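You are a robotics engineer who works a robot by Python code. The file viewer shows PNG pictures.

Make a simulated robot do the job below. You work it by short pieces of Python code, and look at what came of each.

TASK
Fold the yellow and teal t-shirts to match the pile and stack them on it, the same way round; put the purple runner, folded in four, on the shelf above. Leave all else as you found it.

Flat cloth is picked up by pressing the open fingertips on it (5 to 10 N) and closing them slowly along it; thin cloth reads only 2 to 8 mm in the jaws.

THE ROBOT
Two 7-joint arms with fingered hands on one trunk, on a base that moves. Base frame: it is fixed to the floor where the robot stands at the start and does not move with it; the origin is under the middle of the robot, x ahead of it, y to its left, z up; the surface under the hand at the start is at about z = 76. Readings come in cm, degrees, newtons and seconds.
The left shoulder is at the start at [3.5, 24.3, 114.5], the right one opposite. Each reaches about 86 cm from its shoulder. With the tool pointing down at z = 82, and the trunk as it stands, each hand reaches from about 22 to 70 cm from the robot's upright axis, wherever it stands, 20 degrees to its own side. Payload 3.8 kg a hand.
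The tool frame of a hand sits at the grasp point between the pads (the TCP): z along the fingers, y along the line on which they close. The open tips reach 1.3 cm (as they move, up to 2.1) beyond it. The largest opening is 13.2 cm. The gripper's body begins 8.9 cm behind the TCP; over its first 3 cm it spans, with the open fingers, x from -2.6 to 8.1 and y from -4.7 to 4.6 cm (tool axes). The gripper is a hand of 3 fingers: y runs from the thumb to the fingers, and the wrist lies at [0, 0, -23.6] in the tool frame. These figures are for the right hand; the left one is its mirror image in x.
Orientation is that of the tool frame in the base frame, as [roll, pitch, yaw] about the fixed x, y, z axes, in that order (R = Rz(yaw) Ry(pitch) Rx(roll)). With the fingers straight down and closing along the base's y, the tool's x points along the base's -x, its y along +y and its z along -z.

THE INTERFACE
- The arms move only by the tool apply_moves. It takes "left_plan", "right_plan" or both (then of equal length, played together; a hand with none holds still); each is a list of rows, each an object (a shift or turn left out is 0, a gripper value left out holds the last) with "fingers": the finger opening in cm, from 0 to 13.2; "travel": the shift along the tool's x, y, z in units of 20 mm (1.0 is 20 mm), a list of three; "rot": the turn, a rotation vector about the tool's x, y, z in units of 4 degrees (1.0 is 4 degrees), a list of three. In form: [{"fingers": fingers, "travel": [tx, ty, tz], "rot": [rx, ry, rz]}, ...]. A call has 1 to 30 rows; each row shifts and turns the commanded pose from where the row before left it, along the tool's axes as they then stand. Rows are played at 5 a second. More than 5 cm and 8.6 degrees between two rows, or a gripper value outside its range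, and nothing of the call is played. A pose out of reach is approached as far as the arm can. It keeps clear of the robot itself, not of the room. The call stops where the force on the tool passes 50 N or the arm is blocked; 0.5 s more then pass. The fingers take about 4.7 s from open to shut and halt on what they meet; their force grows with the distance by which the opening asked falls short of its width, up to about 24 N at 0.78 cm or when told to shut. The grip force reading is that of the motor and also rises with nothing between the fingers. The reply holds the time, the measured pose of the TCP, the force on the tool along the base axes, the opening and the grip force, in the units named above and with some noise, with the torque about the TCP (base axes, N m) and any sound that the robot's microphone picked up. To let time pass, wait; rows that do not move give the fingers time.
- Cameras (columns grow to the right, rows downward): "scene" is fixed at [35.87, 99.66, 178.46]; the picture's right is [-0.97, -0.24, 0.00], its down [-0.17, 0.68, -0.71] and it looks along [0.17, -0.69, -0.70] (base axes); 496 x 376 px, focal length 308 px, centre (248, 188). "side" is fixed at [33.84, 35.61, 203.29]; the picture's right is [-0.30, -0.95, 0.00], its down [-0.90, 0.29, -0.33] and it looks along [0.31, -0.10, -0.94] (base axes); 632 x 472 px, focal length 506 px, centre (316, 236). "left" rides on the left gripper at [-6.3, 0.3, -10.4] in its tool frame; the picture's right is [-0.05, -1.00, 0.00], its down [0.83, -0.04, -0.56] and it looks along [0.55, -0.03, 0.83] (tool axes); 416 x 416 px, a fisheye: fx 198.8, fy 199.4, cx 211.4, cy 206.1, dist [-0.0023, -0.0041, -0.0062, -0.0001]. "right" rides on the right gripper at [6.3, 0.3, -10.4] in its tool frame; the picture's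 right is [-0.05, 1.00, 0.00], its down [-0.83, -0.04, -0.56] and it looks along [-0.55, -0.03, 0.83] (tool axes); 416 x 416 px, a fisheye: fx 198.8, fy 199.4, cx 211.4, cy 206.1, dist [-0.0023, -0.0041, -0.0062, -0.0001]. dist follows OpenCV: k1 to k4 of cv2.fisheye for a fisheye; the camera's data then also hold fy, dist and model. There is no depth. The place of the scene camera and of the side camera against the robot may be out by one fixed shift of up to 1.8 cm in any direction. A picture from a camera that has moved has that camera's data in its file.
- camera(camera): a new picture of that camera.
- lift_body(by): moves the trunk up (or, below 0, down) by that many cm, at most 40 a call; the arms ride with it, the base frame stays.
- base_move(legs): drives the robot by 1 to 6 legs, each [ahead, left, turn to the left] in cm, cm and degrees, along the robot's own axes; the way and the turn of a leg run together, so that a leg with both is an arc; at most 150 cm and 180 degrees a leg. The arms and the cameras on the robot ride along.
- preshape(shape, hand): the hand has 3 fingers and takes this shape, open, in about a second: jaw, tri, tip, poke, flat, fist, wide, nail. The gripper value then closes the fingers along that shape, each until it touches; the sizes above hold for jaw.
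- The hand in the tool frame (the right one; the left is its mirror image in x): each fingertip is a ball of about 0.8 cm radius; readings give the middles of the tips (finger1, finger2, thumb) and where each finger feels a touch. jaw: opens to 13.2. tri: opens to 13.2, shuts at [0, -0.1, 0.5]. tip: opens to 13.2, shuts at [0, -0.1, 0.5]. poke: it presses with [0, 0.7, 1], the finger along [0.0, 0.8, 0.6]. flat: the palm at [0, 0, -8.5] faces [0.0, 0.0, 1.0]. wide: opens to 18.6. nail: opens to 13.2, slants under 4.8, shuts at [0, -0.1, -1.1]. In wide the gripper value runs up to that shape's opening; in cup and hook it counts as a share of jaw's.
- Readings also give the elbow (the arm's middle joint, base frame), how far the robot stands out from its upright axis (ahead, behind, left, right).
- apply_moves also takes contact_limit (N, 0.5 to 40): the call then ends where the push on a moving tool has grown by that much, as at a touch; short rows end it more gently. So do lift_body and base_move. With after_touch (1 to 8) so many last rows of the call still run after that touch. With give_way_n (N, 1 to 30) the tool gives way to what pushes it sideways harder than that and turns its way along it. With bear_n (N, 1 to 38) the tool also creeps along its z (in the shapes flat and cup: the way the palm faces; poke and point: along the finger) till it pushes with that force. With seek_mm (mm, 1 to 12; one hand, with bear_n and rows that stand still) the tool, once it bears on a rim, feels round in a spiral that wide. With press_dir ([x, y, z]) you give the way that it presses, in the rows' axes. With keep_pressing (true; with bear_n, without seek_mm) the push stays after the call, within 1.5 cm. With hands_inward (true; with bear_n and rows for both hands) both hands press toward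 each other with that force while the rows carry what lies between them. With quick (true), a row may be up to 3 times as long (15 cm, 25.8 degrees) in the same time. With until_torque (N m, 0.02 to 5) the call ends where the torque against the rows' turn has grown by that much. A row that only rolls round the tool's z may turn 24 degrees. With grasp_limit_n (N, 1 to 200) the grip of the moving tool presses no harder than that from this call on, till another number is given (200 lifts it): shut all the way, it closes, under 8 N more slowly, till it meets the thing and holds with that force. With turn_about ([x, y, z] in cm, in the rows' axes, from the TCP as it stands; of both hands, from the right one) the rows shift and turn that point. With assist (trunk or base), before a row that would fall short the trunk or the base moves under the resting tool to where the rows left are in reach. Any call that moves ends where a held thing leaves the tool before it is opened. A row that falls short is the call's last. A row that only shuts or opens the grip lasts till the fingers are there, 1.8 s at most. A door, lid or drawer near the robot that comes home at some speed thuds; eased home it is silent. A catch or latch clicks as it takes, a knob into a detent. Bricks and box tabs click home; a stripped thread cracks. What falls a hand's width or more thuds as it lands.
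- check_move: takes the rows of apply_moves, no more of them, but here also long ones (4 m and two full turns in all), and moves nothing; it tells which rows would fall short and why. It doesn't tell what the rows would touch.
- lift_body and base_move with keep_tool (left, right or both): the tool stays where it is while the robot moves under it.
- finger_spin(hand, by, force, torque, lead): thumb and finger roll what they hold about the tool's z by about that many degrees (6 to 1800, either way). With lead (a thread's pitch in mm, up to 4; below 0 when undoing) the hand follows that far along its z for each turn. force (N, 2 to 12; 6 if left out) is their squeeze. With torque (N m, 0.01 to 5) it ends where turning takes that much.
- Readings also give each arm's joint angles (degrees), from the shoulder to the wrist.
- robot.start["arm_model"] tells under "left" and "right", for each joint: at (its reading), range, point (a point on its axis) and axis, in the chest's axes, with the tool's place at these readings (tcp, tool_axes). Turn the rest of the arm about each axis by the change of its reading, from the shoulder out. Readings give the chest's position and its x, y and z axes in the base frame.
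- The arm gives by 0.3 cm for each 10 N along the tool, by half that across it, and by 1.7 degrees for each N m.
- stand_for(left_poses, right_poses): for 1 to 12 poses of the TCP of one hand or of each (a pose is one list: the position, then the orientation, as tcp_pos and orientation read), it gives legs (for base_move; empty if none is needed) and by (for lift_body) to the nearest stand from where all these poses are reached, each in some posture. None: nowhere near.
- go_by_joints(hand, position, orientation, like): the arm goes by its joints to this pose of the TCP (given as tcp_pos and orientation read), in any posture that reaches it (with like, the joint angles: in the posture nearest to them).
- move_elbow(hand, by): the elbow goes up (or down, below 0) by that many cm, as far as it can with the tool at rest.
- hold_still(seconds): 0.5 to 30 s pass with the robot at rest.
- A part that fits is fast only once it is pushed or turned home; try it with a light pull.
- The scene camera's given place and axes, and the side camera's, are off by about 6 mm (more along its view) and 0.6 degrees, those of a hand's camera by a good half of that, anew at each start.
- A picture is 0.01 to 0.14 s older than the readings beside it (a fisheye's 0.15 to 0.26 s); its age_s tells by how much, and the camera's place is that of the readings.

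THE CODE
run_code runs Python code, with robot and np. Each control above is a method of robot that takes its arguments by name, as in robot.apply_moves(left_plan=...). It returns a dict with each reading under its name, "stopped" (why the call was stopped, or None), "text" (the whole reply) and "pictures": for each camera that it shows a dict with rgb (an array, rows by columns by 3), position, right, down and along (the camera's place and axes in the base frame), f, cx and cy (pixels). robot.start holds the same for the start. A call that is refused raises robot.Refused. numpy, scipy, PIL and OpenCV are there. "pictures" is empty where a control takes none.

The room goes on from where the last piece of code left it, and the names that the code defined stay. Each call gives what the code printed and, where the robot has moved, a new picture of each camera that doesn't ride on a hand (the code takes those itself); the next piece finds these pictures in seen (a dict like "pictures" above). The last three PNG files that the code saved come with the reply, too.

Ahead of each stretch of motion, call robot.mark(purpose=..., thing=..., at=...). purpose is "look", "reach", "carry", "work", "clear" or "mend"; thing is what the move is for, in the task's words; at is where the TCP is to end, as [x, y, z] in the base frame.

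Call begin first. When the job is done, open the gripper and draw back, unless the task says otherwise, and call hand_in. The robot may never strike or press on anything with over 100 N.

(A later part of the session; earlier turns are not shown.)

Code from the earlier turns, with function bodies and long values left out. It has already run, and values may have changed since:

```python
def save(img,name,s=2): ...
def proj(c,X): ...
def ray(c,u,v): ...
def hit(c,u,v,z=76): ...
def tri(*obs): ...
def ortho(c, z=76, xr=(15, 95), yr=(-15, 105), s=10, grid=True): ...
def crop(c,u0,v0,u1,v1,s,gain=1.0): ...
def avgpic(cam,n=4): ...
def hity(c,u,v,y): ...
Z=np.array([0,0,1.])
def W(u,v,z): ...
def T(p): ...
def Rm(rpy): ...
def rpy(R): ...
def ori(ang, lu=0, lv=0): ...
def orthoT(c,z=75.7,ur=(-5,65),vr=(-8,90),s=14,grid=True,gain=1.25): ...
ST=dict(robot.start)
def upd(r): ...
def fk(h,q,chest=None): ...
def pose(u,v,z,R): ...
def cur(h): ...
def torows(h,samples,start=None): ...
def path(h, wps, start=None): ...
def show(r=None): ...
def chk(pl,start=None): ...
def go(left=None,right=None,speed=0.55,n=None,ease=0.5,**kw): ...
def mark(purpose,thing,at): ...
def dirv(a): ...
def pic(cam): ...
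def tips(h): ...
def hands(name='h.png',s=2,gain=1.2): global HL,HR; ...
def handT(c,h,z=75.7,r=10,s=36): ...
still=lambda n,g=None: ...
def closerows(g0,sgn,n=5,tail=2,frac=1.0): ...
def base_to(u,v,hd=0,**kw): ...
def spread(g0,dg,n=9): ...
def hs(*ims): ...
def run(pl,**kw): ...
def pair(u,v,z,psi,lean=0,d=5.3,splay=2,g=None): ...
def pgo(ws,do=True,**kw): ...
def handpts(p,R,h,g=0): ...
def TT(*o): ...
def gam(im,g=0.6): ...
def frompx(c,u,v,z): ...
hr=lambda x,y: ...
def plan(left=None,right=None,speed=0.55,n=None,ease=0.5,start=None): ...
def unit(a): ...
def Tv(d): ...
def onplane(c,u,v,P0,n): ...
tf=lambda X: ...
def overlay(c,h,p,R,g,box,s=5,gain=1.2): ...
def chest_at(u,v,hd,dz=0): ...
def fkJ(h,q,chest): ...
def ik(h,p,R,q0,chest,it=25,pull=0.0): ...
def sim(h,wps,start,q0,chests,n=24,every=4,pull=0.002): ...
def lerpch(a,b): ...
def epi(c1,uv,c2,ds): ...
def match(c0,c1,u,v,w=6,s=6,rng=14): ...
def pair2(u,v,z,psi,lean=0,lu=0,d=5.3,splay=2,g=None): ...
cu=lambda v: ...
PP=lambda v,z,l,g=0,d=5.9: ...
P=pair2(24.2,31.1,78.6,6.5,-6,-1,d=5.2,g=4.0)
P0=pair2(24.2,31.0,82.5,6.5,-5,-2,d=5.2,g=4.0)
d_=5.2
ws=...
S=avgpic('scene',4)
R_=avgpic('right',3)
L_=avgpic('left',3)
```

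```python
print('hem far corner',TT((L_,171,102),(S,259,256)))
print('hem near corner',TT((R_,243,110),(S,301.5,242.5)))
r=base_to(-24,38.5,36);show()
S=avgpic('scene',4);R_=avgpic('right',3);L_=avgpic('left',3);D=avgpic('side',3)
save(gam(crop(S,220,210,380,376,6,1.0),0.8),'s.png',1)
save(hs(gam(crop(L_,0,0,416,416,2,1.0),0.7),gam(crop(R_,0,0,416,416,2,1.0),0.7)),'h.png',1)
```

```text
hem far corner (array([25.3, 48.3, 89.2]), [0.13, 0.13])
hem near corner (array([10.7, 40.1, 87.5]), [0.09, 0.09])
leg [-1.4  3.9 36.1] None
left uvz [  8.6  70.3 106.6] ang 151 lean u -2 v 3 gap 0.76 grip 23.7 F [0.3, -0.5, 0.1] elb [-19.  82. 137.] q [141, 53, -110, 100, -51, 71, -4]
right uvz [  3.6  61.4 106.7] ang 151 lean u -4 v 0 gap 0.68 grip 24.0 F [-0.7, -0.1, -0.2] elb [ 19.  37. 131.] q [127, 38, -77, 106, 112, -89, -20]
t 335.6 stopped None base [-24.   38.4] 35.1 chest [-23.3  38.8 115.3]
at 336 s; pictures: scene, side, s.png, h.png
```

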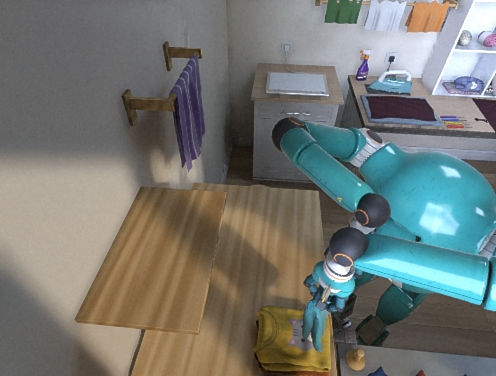

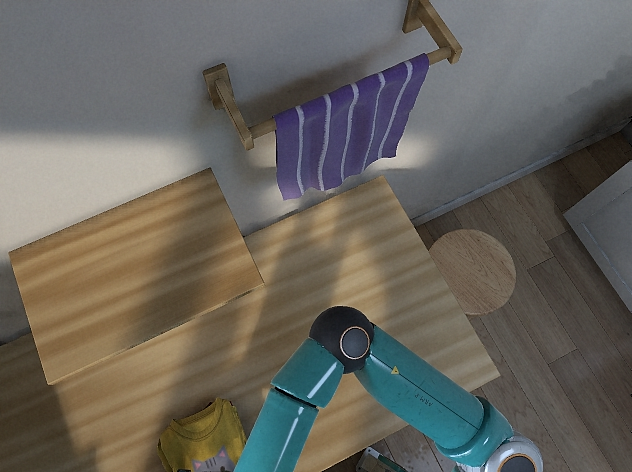

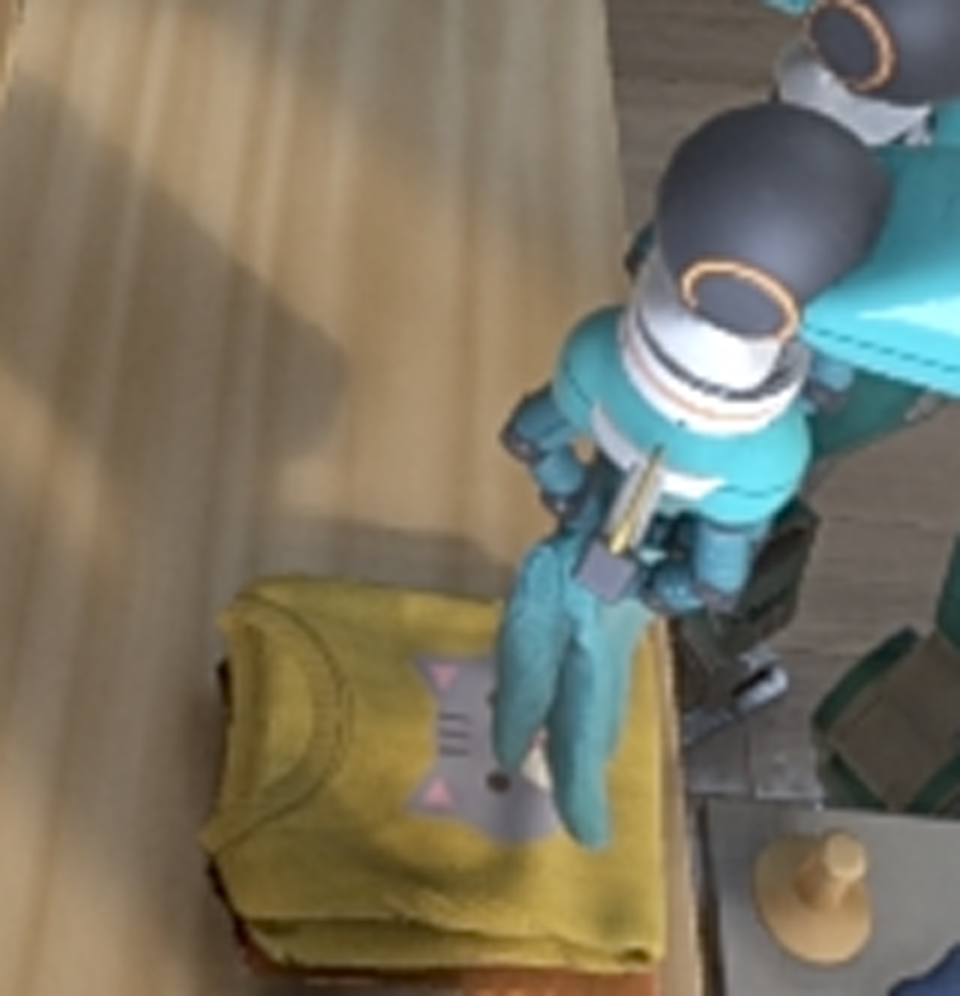

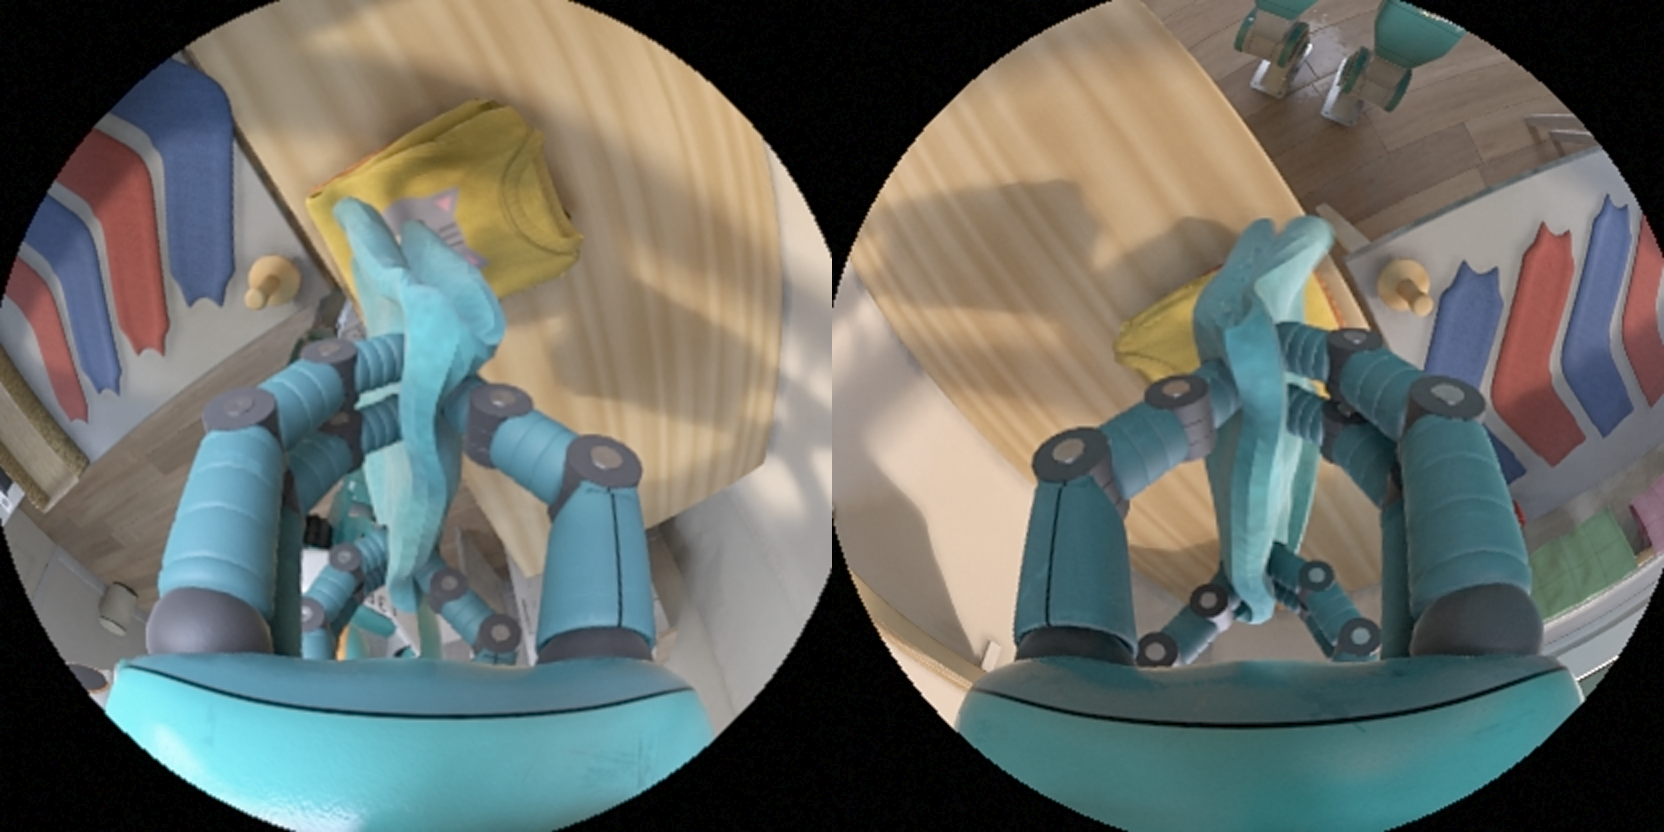

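```python
ws=[pair2(15,68.5,106.8,78,8,0,d=d_,g=0),pair2(25.3,70.1,104.8,91,14,0,d=d_,g=0)]
pgo(ws,do=False,n=11);r=pgo(ws,n=11);show()
S=avgpic('scene',4);R_=avgpic('right',3);L_=avgpic('left',3);D=avgpic('side',3)
save(gam(crop(S,200,230,360,376,6,1.0),0.8),'s.png',1)
save(hs(gam(crop(L_,60,40,360,340,3,1.0),0.8),gam(crop(R_,60,40,360,340,3,1.0),0.8)),'h.png',1)
save(hs(orthoT(L_,84,(-2,34),(54,88),22,gain=1.2),orthoT(R_,84,(-2,34),(54,88),22,gain=1.2)),'p.png',1)
```

```text
every row is in reach
left fingertips at the last pose, as now bent (base frame): [[41.4, 69.8, 104.2], [41.8, 67.5, 104.3], [43.5, 69.0, 104.8]]
right fingertips at the last pose, as now bent (base frame): [[43.3, 57.2, 104.0], [43.0, 59.6, 104.1], [45.1, 58.7, 104.7]]
left uvz [ 25.1  75.4 104.8] ang -179 lean u -14 v 2 gap 0.76 grip 23.8 F [0.0, -0.4, 0.3] elb [-10.  78. 132.] q [131, 35, -112, 63, -50, 64, 9]
right uvz [ 25.4  64.9 104.8] ang -179 lean u -14 v -2 gap 0.68 grip 24.3 F [-0.6, -0.1, 0.0] elb [ 22.  34. 127.] q [118, 43, -81, 83, 93, -91, -81]
t 341.3 stopped None base [-24.   38.4] 35.1 chest [-23.4  38.8 115.4]
at 342 s; pictures: scene, side, s.png, h.png, p.png
```

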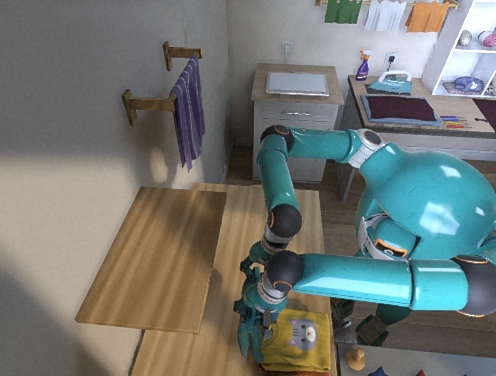

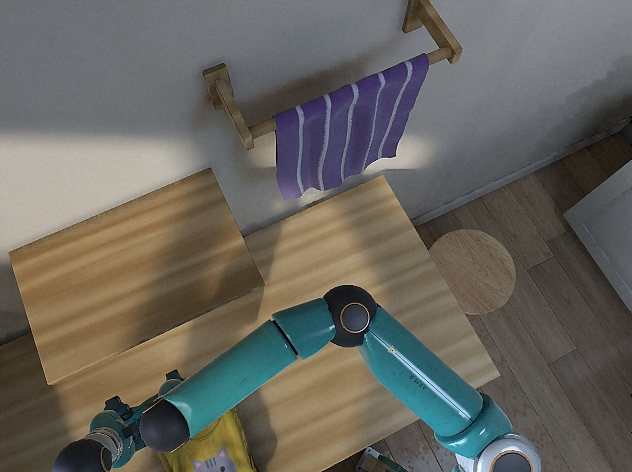

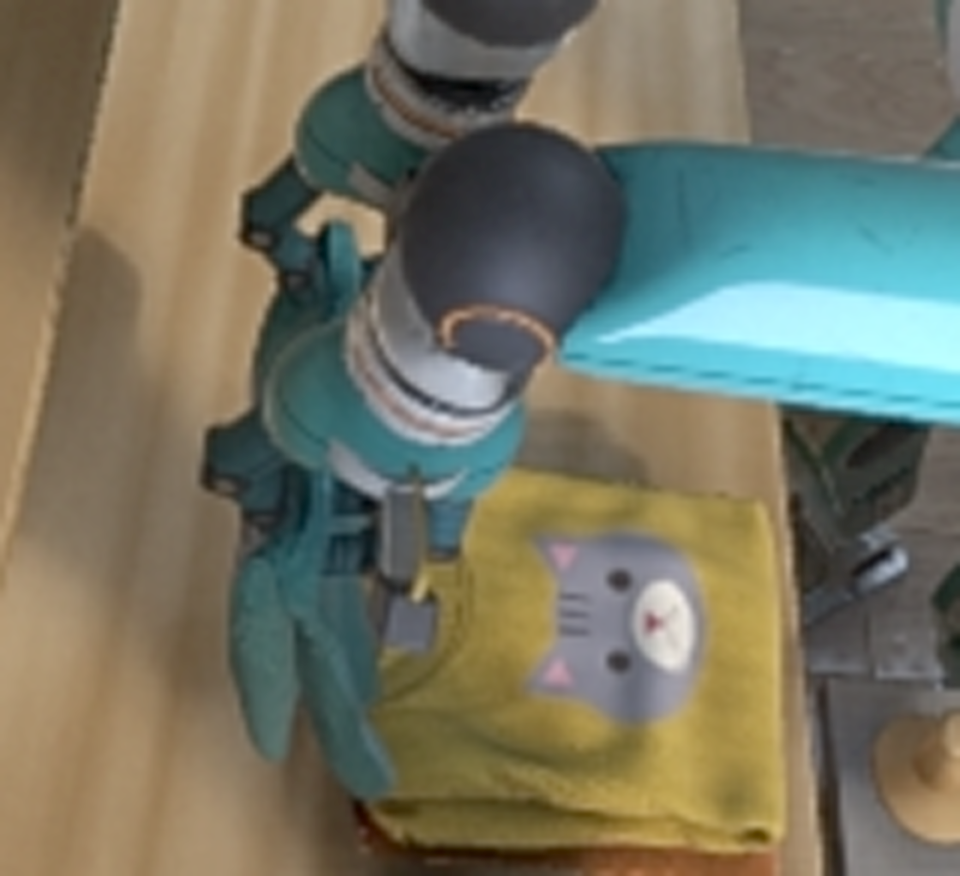

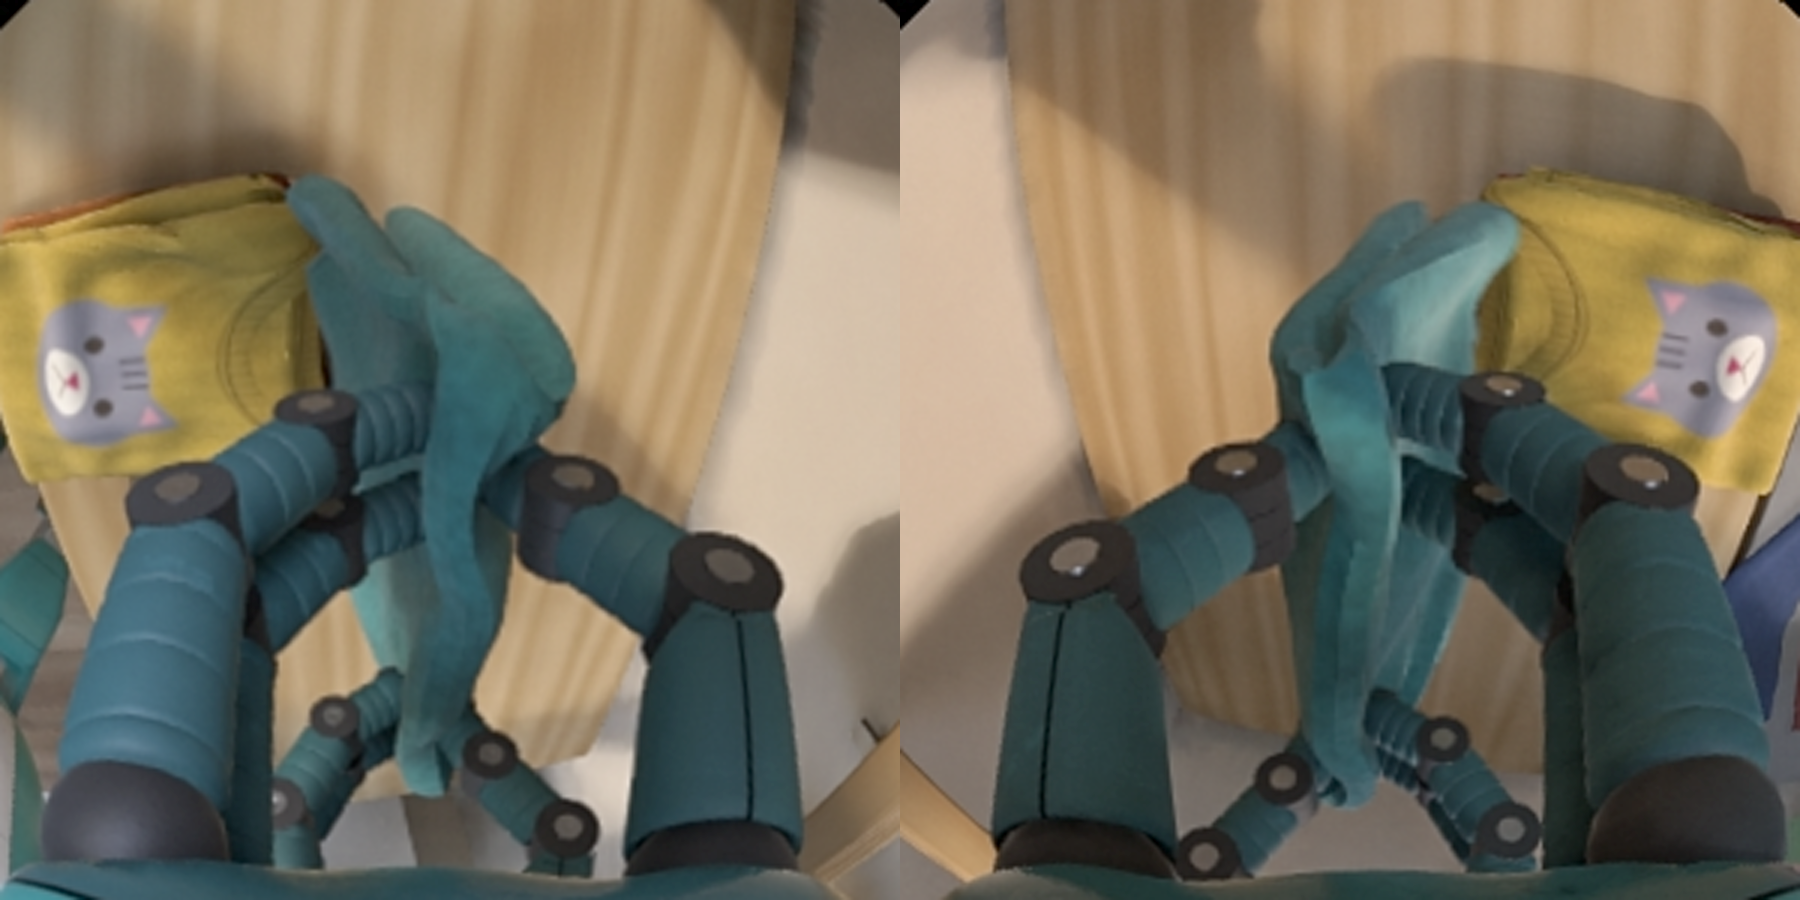

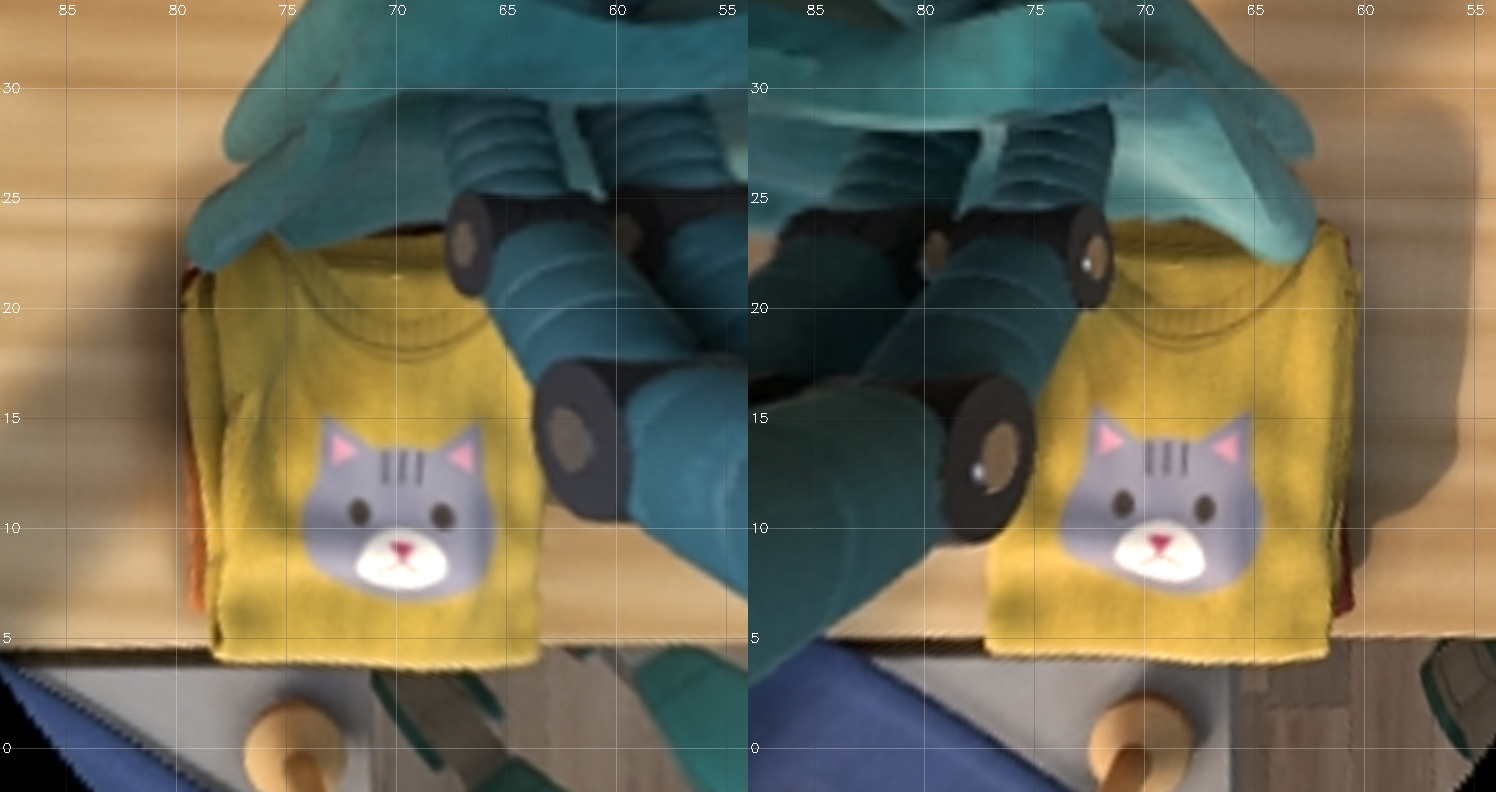

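```python
Q=lambda u,v,z,l,g=0:pair2(u,v,z,91,l,0,d=d_,g=g)
ws=[Q(26.6,69.9,102.7,15),Q(20.5,69.8,101.3,20),Q(14,69.7,97.7,26),Q(9.6,69.7,93.3,30),Q(6.6,69.6,89.6,29),Q(5.4,69.6,87.2,28)]
pgo(ws,do=False,n=20);r=pgo(ws,n=20);show()
S=avgpic('scene',4);R_=avgpic('right',3);L_=avgpic('left',3);D=avgpic('side',3)
save(hs(gam(crop(S,230,270,350,376,6,1.0),0.8),gam(crop(D,140,380,280,472,636/92,1.0),0.8)),'s.png',1)
save(hs(gam(crop(L_,116,60,416,360,3,1.0),0.8),gam(crop(R_,0,60,300,360,3,1.0),0.8)),'h.png',1)
```

```text
every row is in reach
left fingertips at the last pose, as now bent (base frame): [[22.0, 66.4, 86.5], [22.5, 64.0, 86.7], [23.9, 65.5, 87.6]]
right fingertips at the last pose, as now bent (base frame): [[23.9, 53.9, 86.2], [23.5, 56.2, 86.3], [25.4, 55.3, 87.4]]
left uvz [ 5.3 74.7 87.3] ang -178 lean u -28 v 2 gap 0.76 grip 24.0 F [0.1, -0.9, 1.1] elb [-24.  90. 127.] q [119, 66, -122, 128, -127, 34, 73]
right uvz [ 5.4 64.4 87.2] ang -179 lean u -28 v -2 gap 0.68 grip 24.6 F [-0.4, 0.9, 0.1] elb [ 16.  46. 120.] q [113, 17, -95, 106, 74, -90, -31]
t 347.8 stopped None base [-24.   38.4] 35.1 chest [-23.4  38.8 115.4]
at 348 s; pictures: scene, side, s.png, h.png
```

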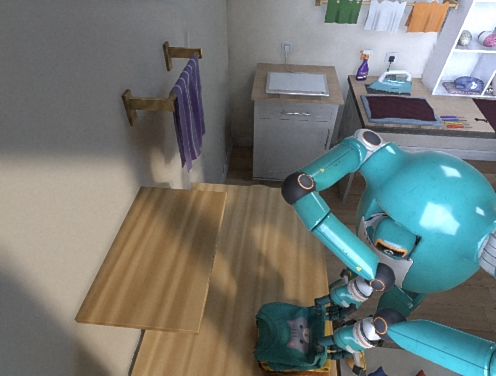

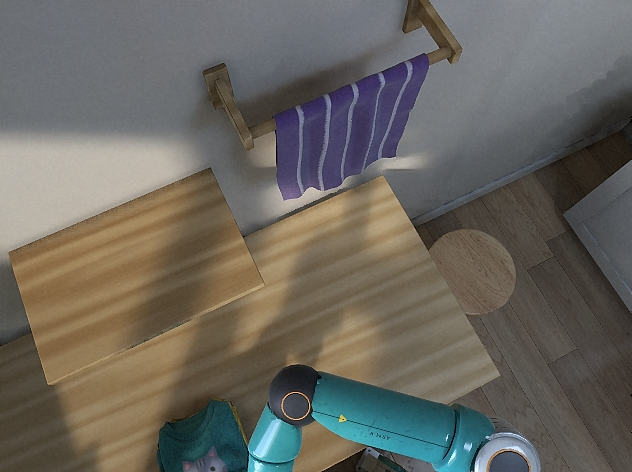

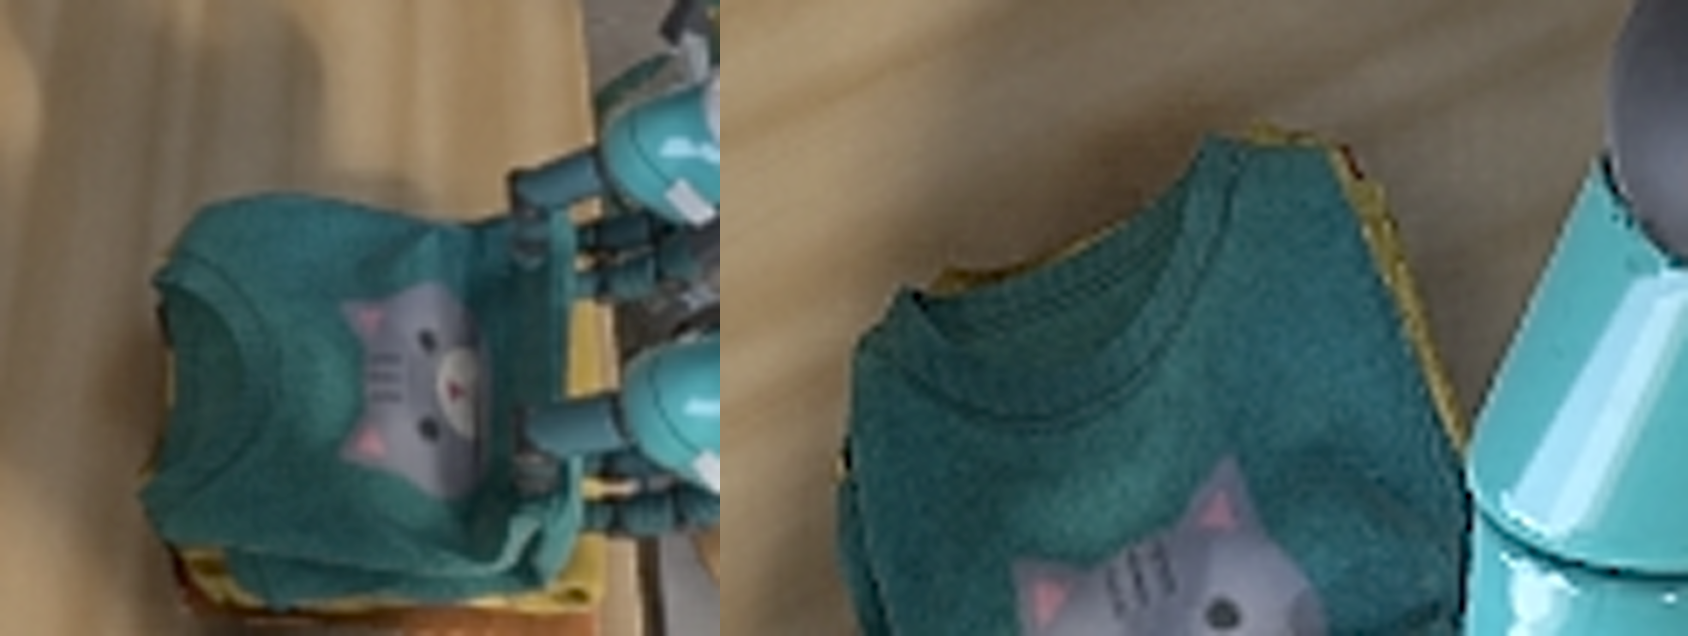

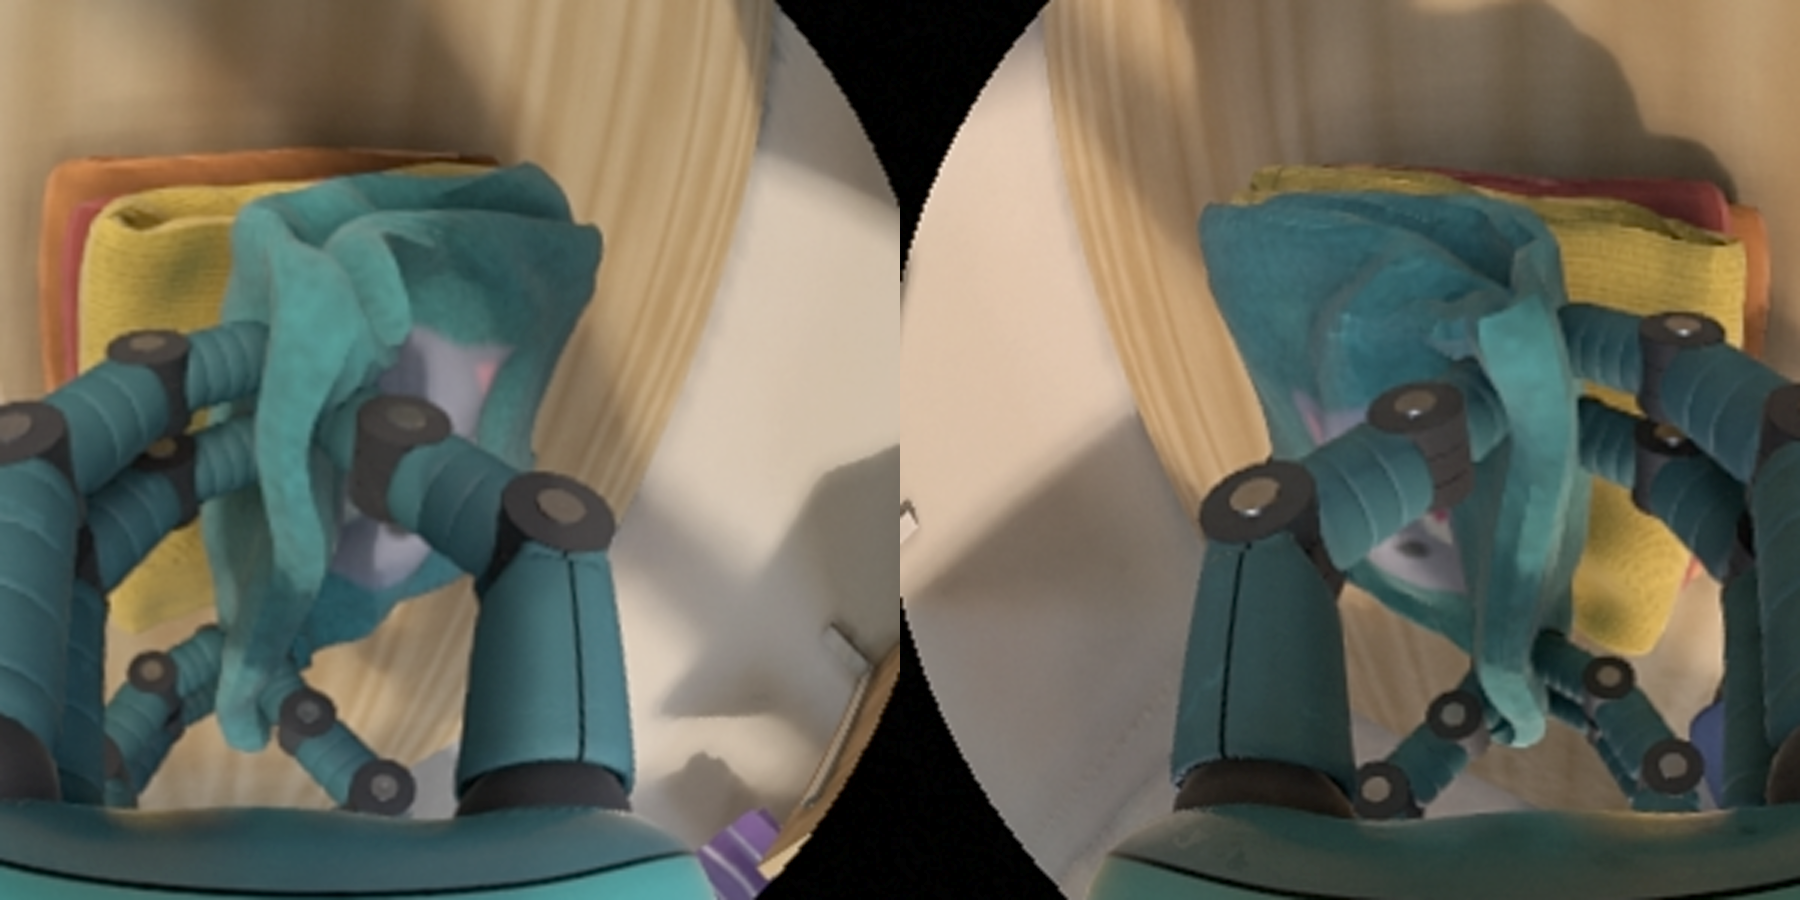

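```python
show()
r=pgo([Q(4.1,69.6,85.8,28)],n=3)
mark('clear','teal t-shirt',W(2,74.8,92))
rows=[{'fingers':0.7+2.6*(i+1)/5,'travel':[0,-0.9/5/2,0]} for i in range(5)]
r=upd(robot.apply_moves(left_plan=rows,right_plan=rows))
r=pgo([Q(3.0,69.6,88,27,3.4),Q(2.2,69.6,91,22,3.6),Q(4,69.6,95,12,4)],n=7);show()
S=avgpic('scene',4);R_=avgpic('right',3);L_=avgpic('left',3);D=avgpic('side',3)
save(hs(gam(crop(S,230,270,350,376,6,1.0),0.8),gam(crop(D,140,380,280,472,636/92,1.0),0.8)),'s.png',1)
save(hs(gam(crop(L_,116,60,416,360,3,1.0),0.8),gam(crop(R_,0,60,300,360,3,1.0),0.8)),'h.png',1)
```

```text
left uvz [ 5.3 74.7 87.3] ang -178 lean u -28 v 2 gap 0.76 grip 24.0 F [0.1, -0.9, 1.1] elb [-24.  90. 127.] q [119, 66, -122, 128, -127, 34, 73]
right uvz [ 5.4 64.4 87.2] ang -179 lean u -28 v -2 gap 0.68 grip 24.6 F [-0.4, 0.9, 0.1] elb [ 16.  46. 120.] q [113, 17, -95, 106, 74, -90, -31]
t 347.8 stopped None base [-24.   38.4] 35.1 chest [-23.4  38.8 115.4]
left uvz [ 4.  74.8 94.9] ang -179 lean u -12 v 2 gap 3.96 grip 0.0 F [-0.2, -0.1, 0.6] elb [-24.  87. 133.] q [133, 65, -120, 120, -78, 47, 38]
right uvz [ 4.1 64.3 94.9] ang -179 lean u -12 v -2 gap 3.89 grip 0.0 F [-0.7, -0.1, 0.0] elb [ 19.  42. 122.] q [114, 28, -82, 107, 88, -88, -42]
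t 355.6 stopped None base [-24.   38.4] 35.1 chest [-23.4  38.7 115.4]
at 356 s; pictures: scene, side, s.png, h.png
```

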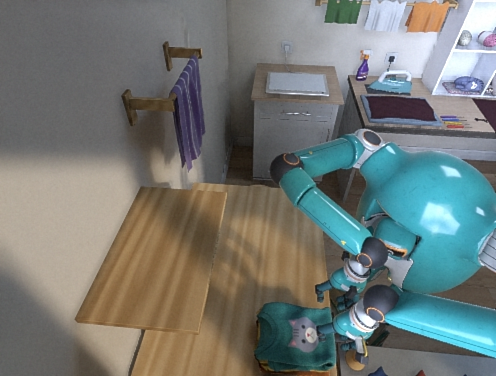

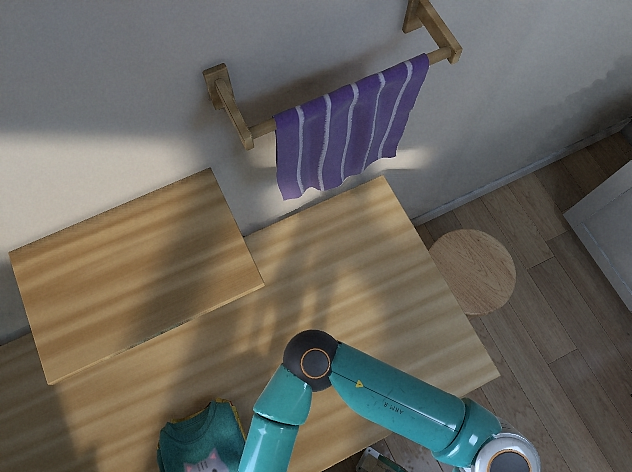

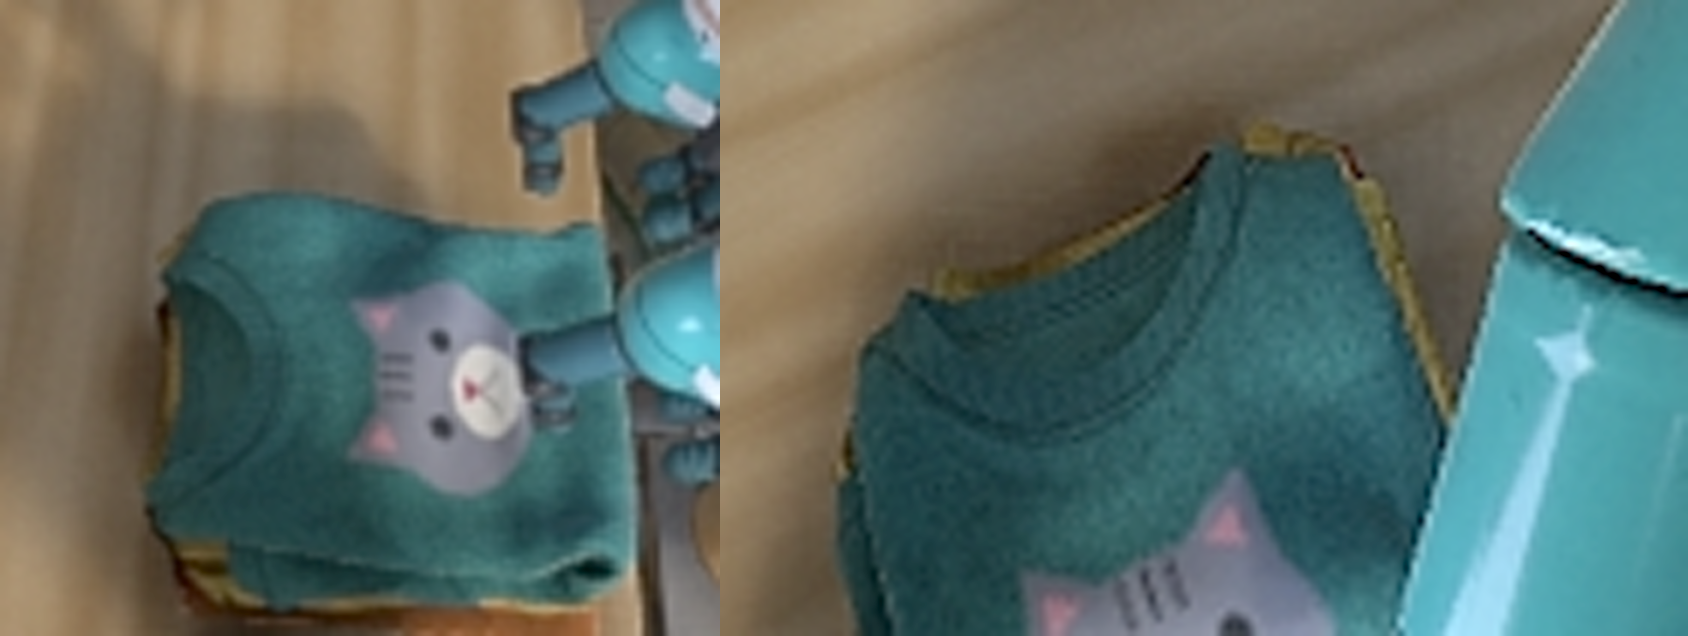

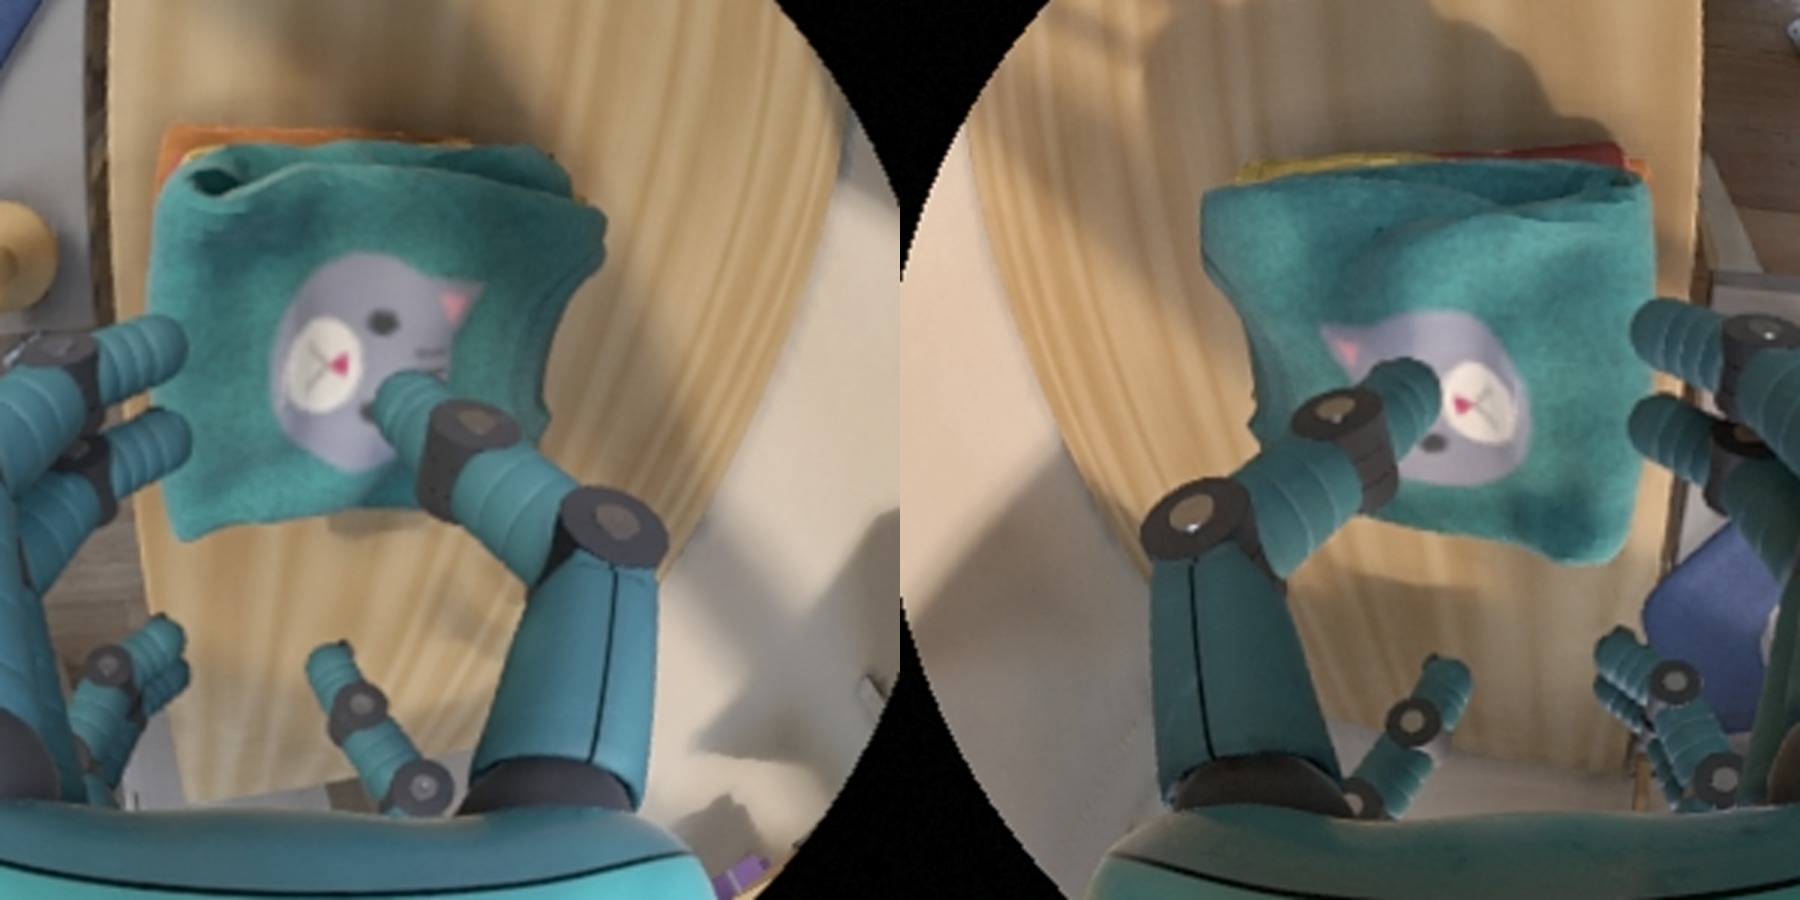

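```python
fl=lambda x,y:(116+(x+.5)/3-.5,60+(y+.5)/3-.5);fr=lambda x,y:((x-900+.5)/3-.5,60+(y+.5)/3-.5);fs=lambda x,y:(230+(x+.5)/6-.5,270+(y+.5)/6-.5)
fd=lambda x,y:(140+(x-720+.5)/(636/92)-.5,380+(y+.5)/(636/92)-.5)
print('nose',TT((L_,*fl(339,364)),(R_,*fr(1464,405))),TT((L_,*fl(339,364)),(S,*fs(470,391))))
print('eyeL',TT((L_,*fl(383,321)),(R_,*fr(1434,443))))
print('earL',TT((L_,*fl(457,303)),(S,*fs(381,438))),TT((L_,*fl(457,303)),(D,*fd(1058,613))))
print('earR',TT((R_,*fr(1347,351)),(S,*fs(381,316))),TT((R_,*fr(1347,351)),(D,*fd(1224,522))))
print('collar R',TT((S,*fs(160,275)),(D,*fd(1215,142))),'collar L',TT((S,*fs(146,490)),(D,*fd(905,292))))
print('fold corner L',TT((L_,*fl(165,190)),(R_,*fr(1620,555))),'R',TT((L_,*fl(185,538)),(R_,*fr(1645,185))))
print('orange corner L',T(onplane(L_,*fl(168,128),W(0,0,77),Z)).round(1),'R',T(onplane(R_,*fr(1648,160),W(0,0,77),Z)).round(1))
save(hs(orthoT(L_,85,(-2,30),(56,84),26,gain=1.2),orthoT(R_,85,(-2,30),(56,84),26,gain=1.2)),'p.png',1)
```

```text
nose (array([ 8.8, 70.6, 85.4]), [0.43, 0.43]) (array([ 9. , 70. , 83.6]), [0.31, 0.31])
eyeL (array([10.3, 72.5, 85.5]), [0.46, 0.46])
earL (array([13.5, 73.1, 84.3]), [0.16, 0.16]) (array([13.4, 73.2, 84.7]), [0.17, 0.17])
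earR (array([13.8, 68.1, 86. ]), [0.06, 0.06]) (array([13.6, 67.5, 86.5]), [0.23, 0.23])
collar R (array([24.9, 64.6, 79.8]), [0.01, 0.01]) collar L (array([24.8, 75.4, 80.4]), [0.1, 0.1])
fold corner L (array([ 2.1, 77.6, 86.1]), [0.38, 0.38]) R (array([ 2.2, 61.6, 85.1]), [0.08, 0.08])
orange corner L [ 2.  78.6 77. ] R [ 2.5 62.1 77. ]
at 356 s; pictures: p.png
```

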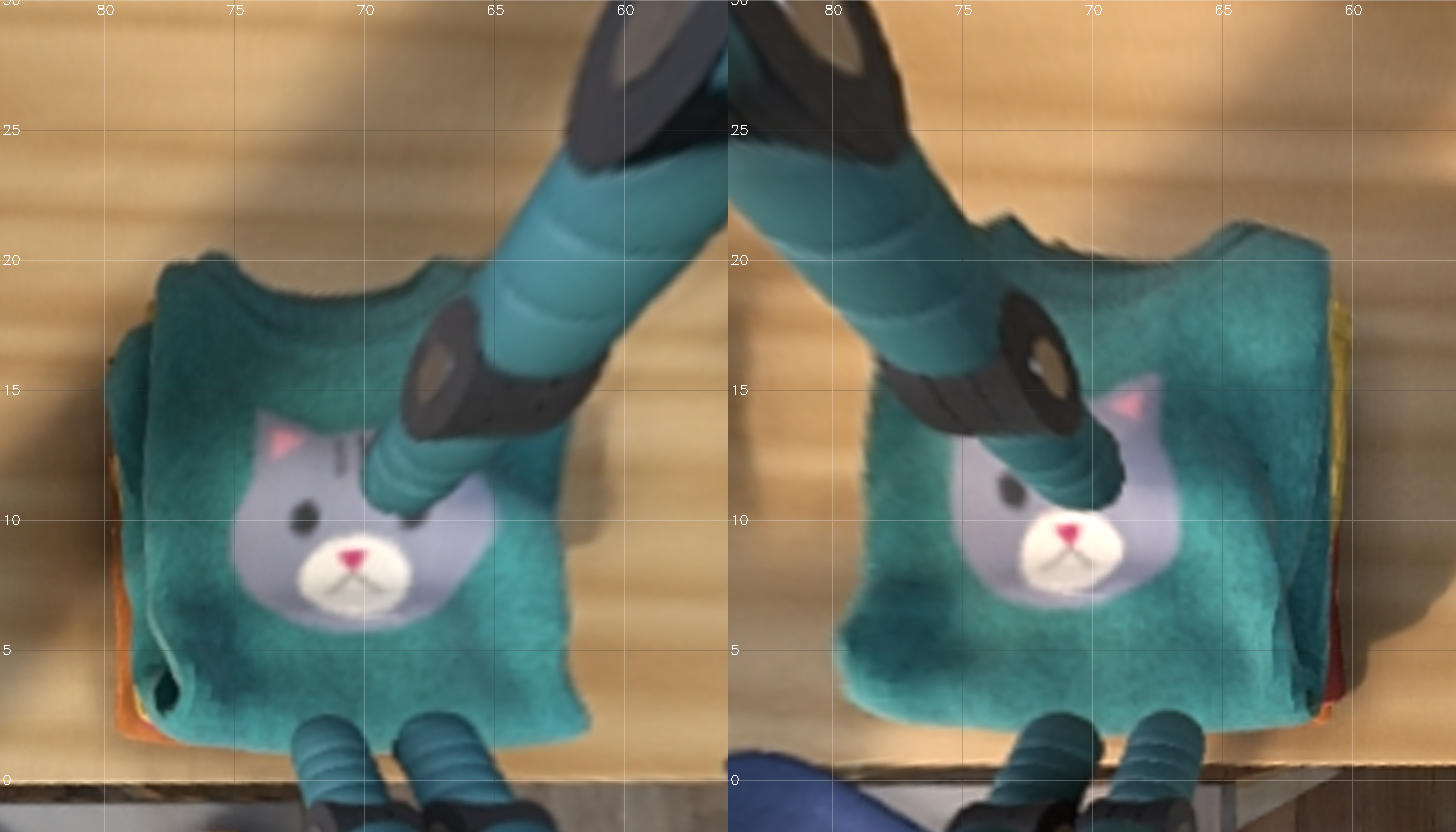

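```python
S=avgpic('scene',8);D=avgpic('side',6)
save(gam(crop(S,115,35,215,180,8,1.0),0.7),'s.png',1)
save(gam(crop(D,195,0,470,215,5,1.0),0.75),'d.png',1)
print(ST['trunk travel left (down, up)'],ST['stands out'])
save(hs(gam(crop(L_,0,0,416,416,2,1.0),0.8),gam(crop(R_,0,0,416,416,2,1.0),0.8)),'h.png',1)
```

```text
[-44.8, 3.3] [50.0, 28.0, 48.0, 31.0]
at 356 s; pictures: s.png, d.png, h.png
```

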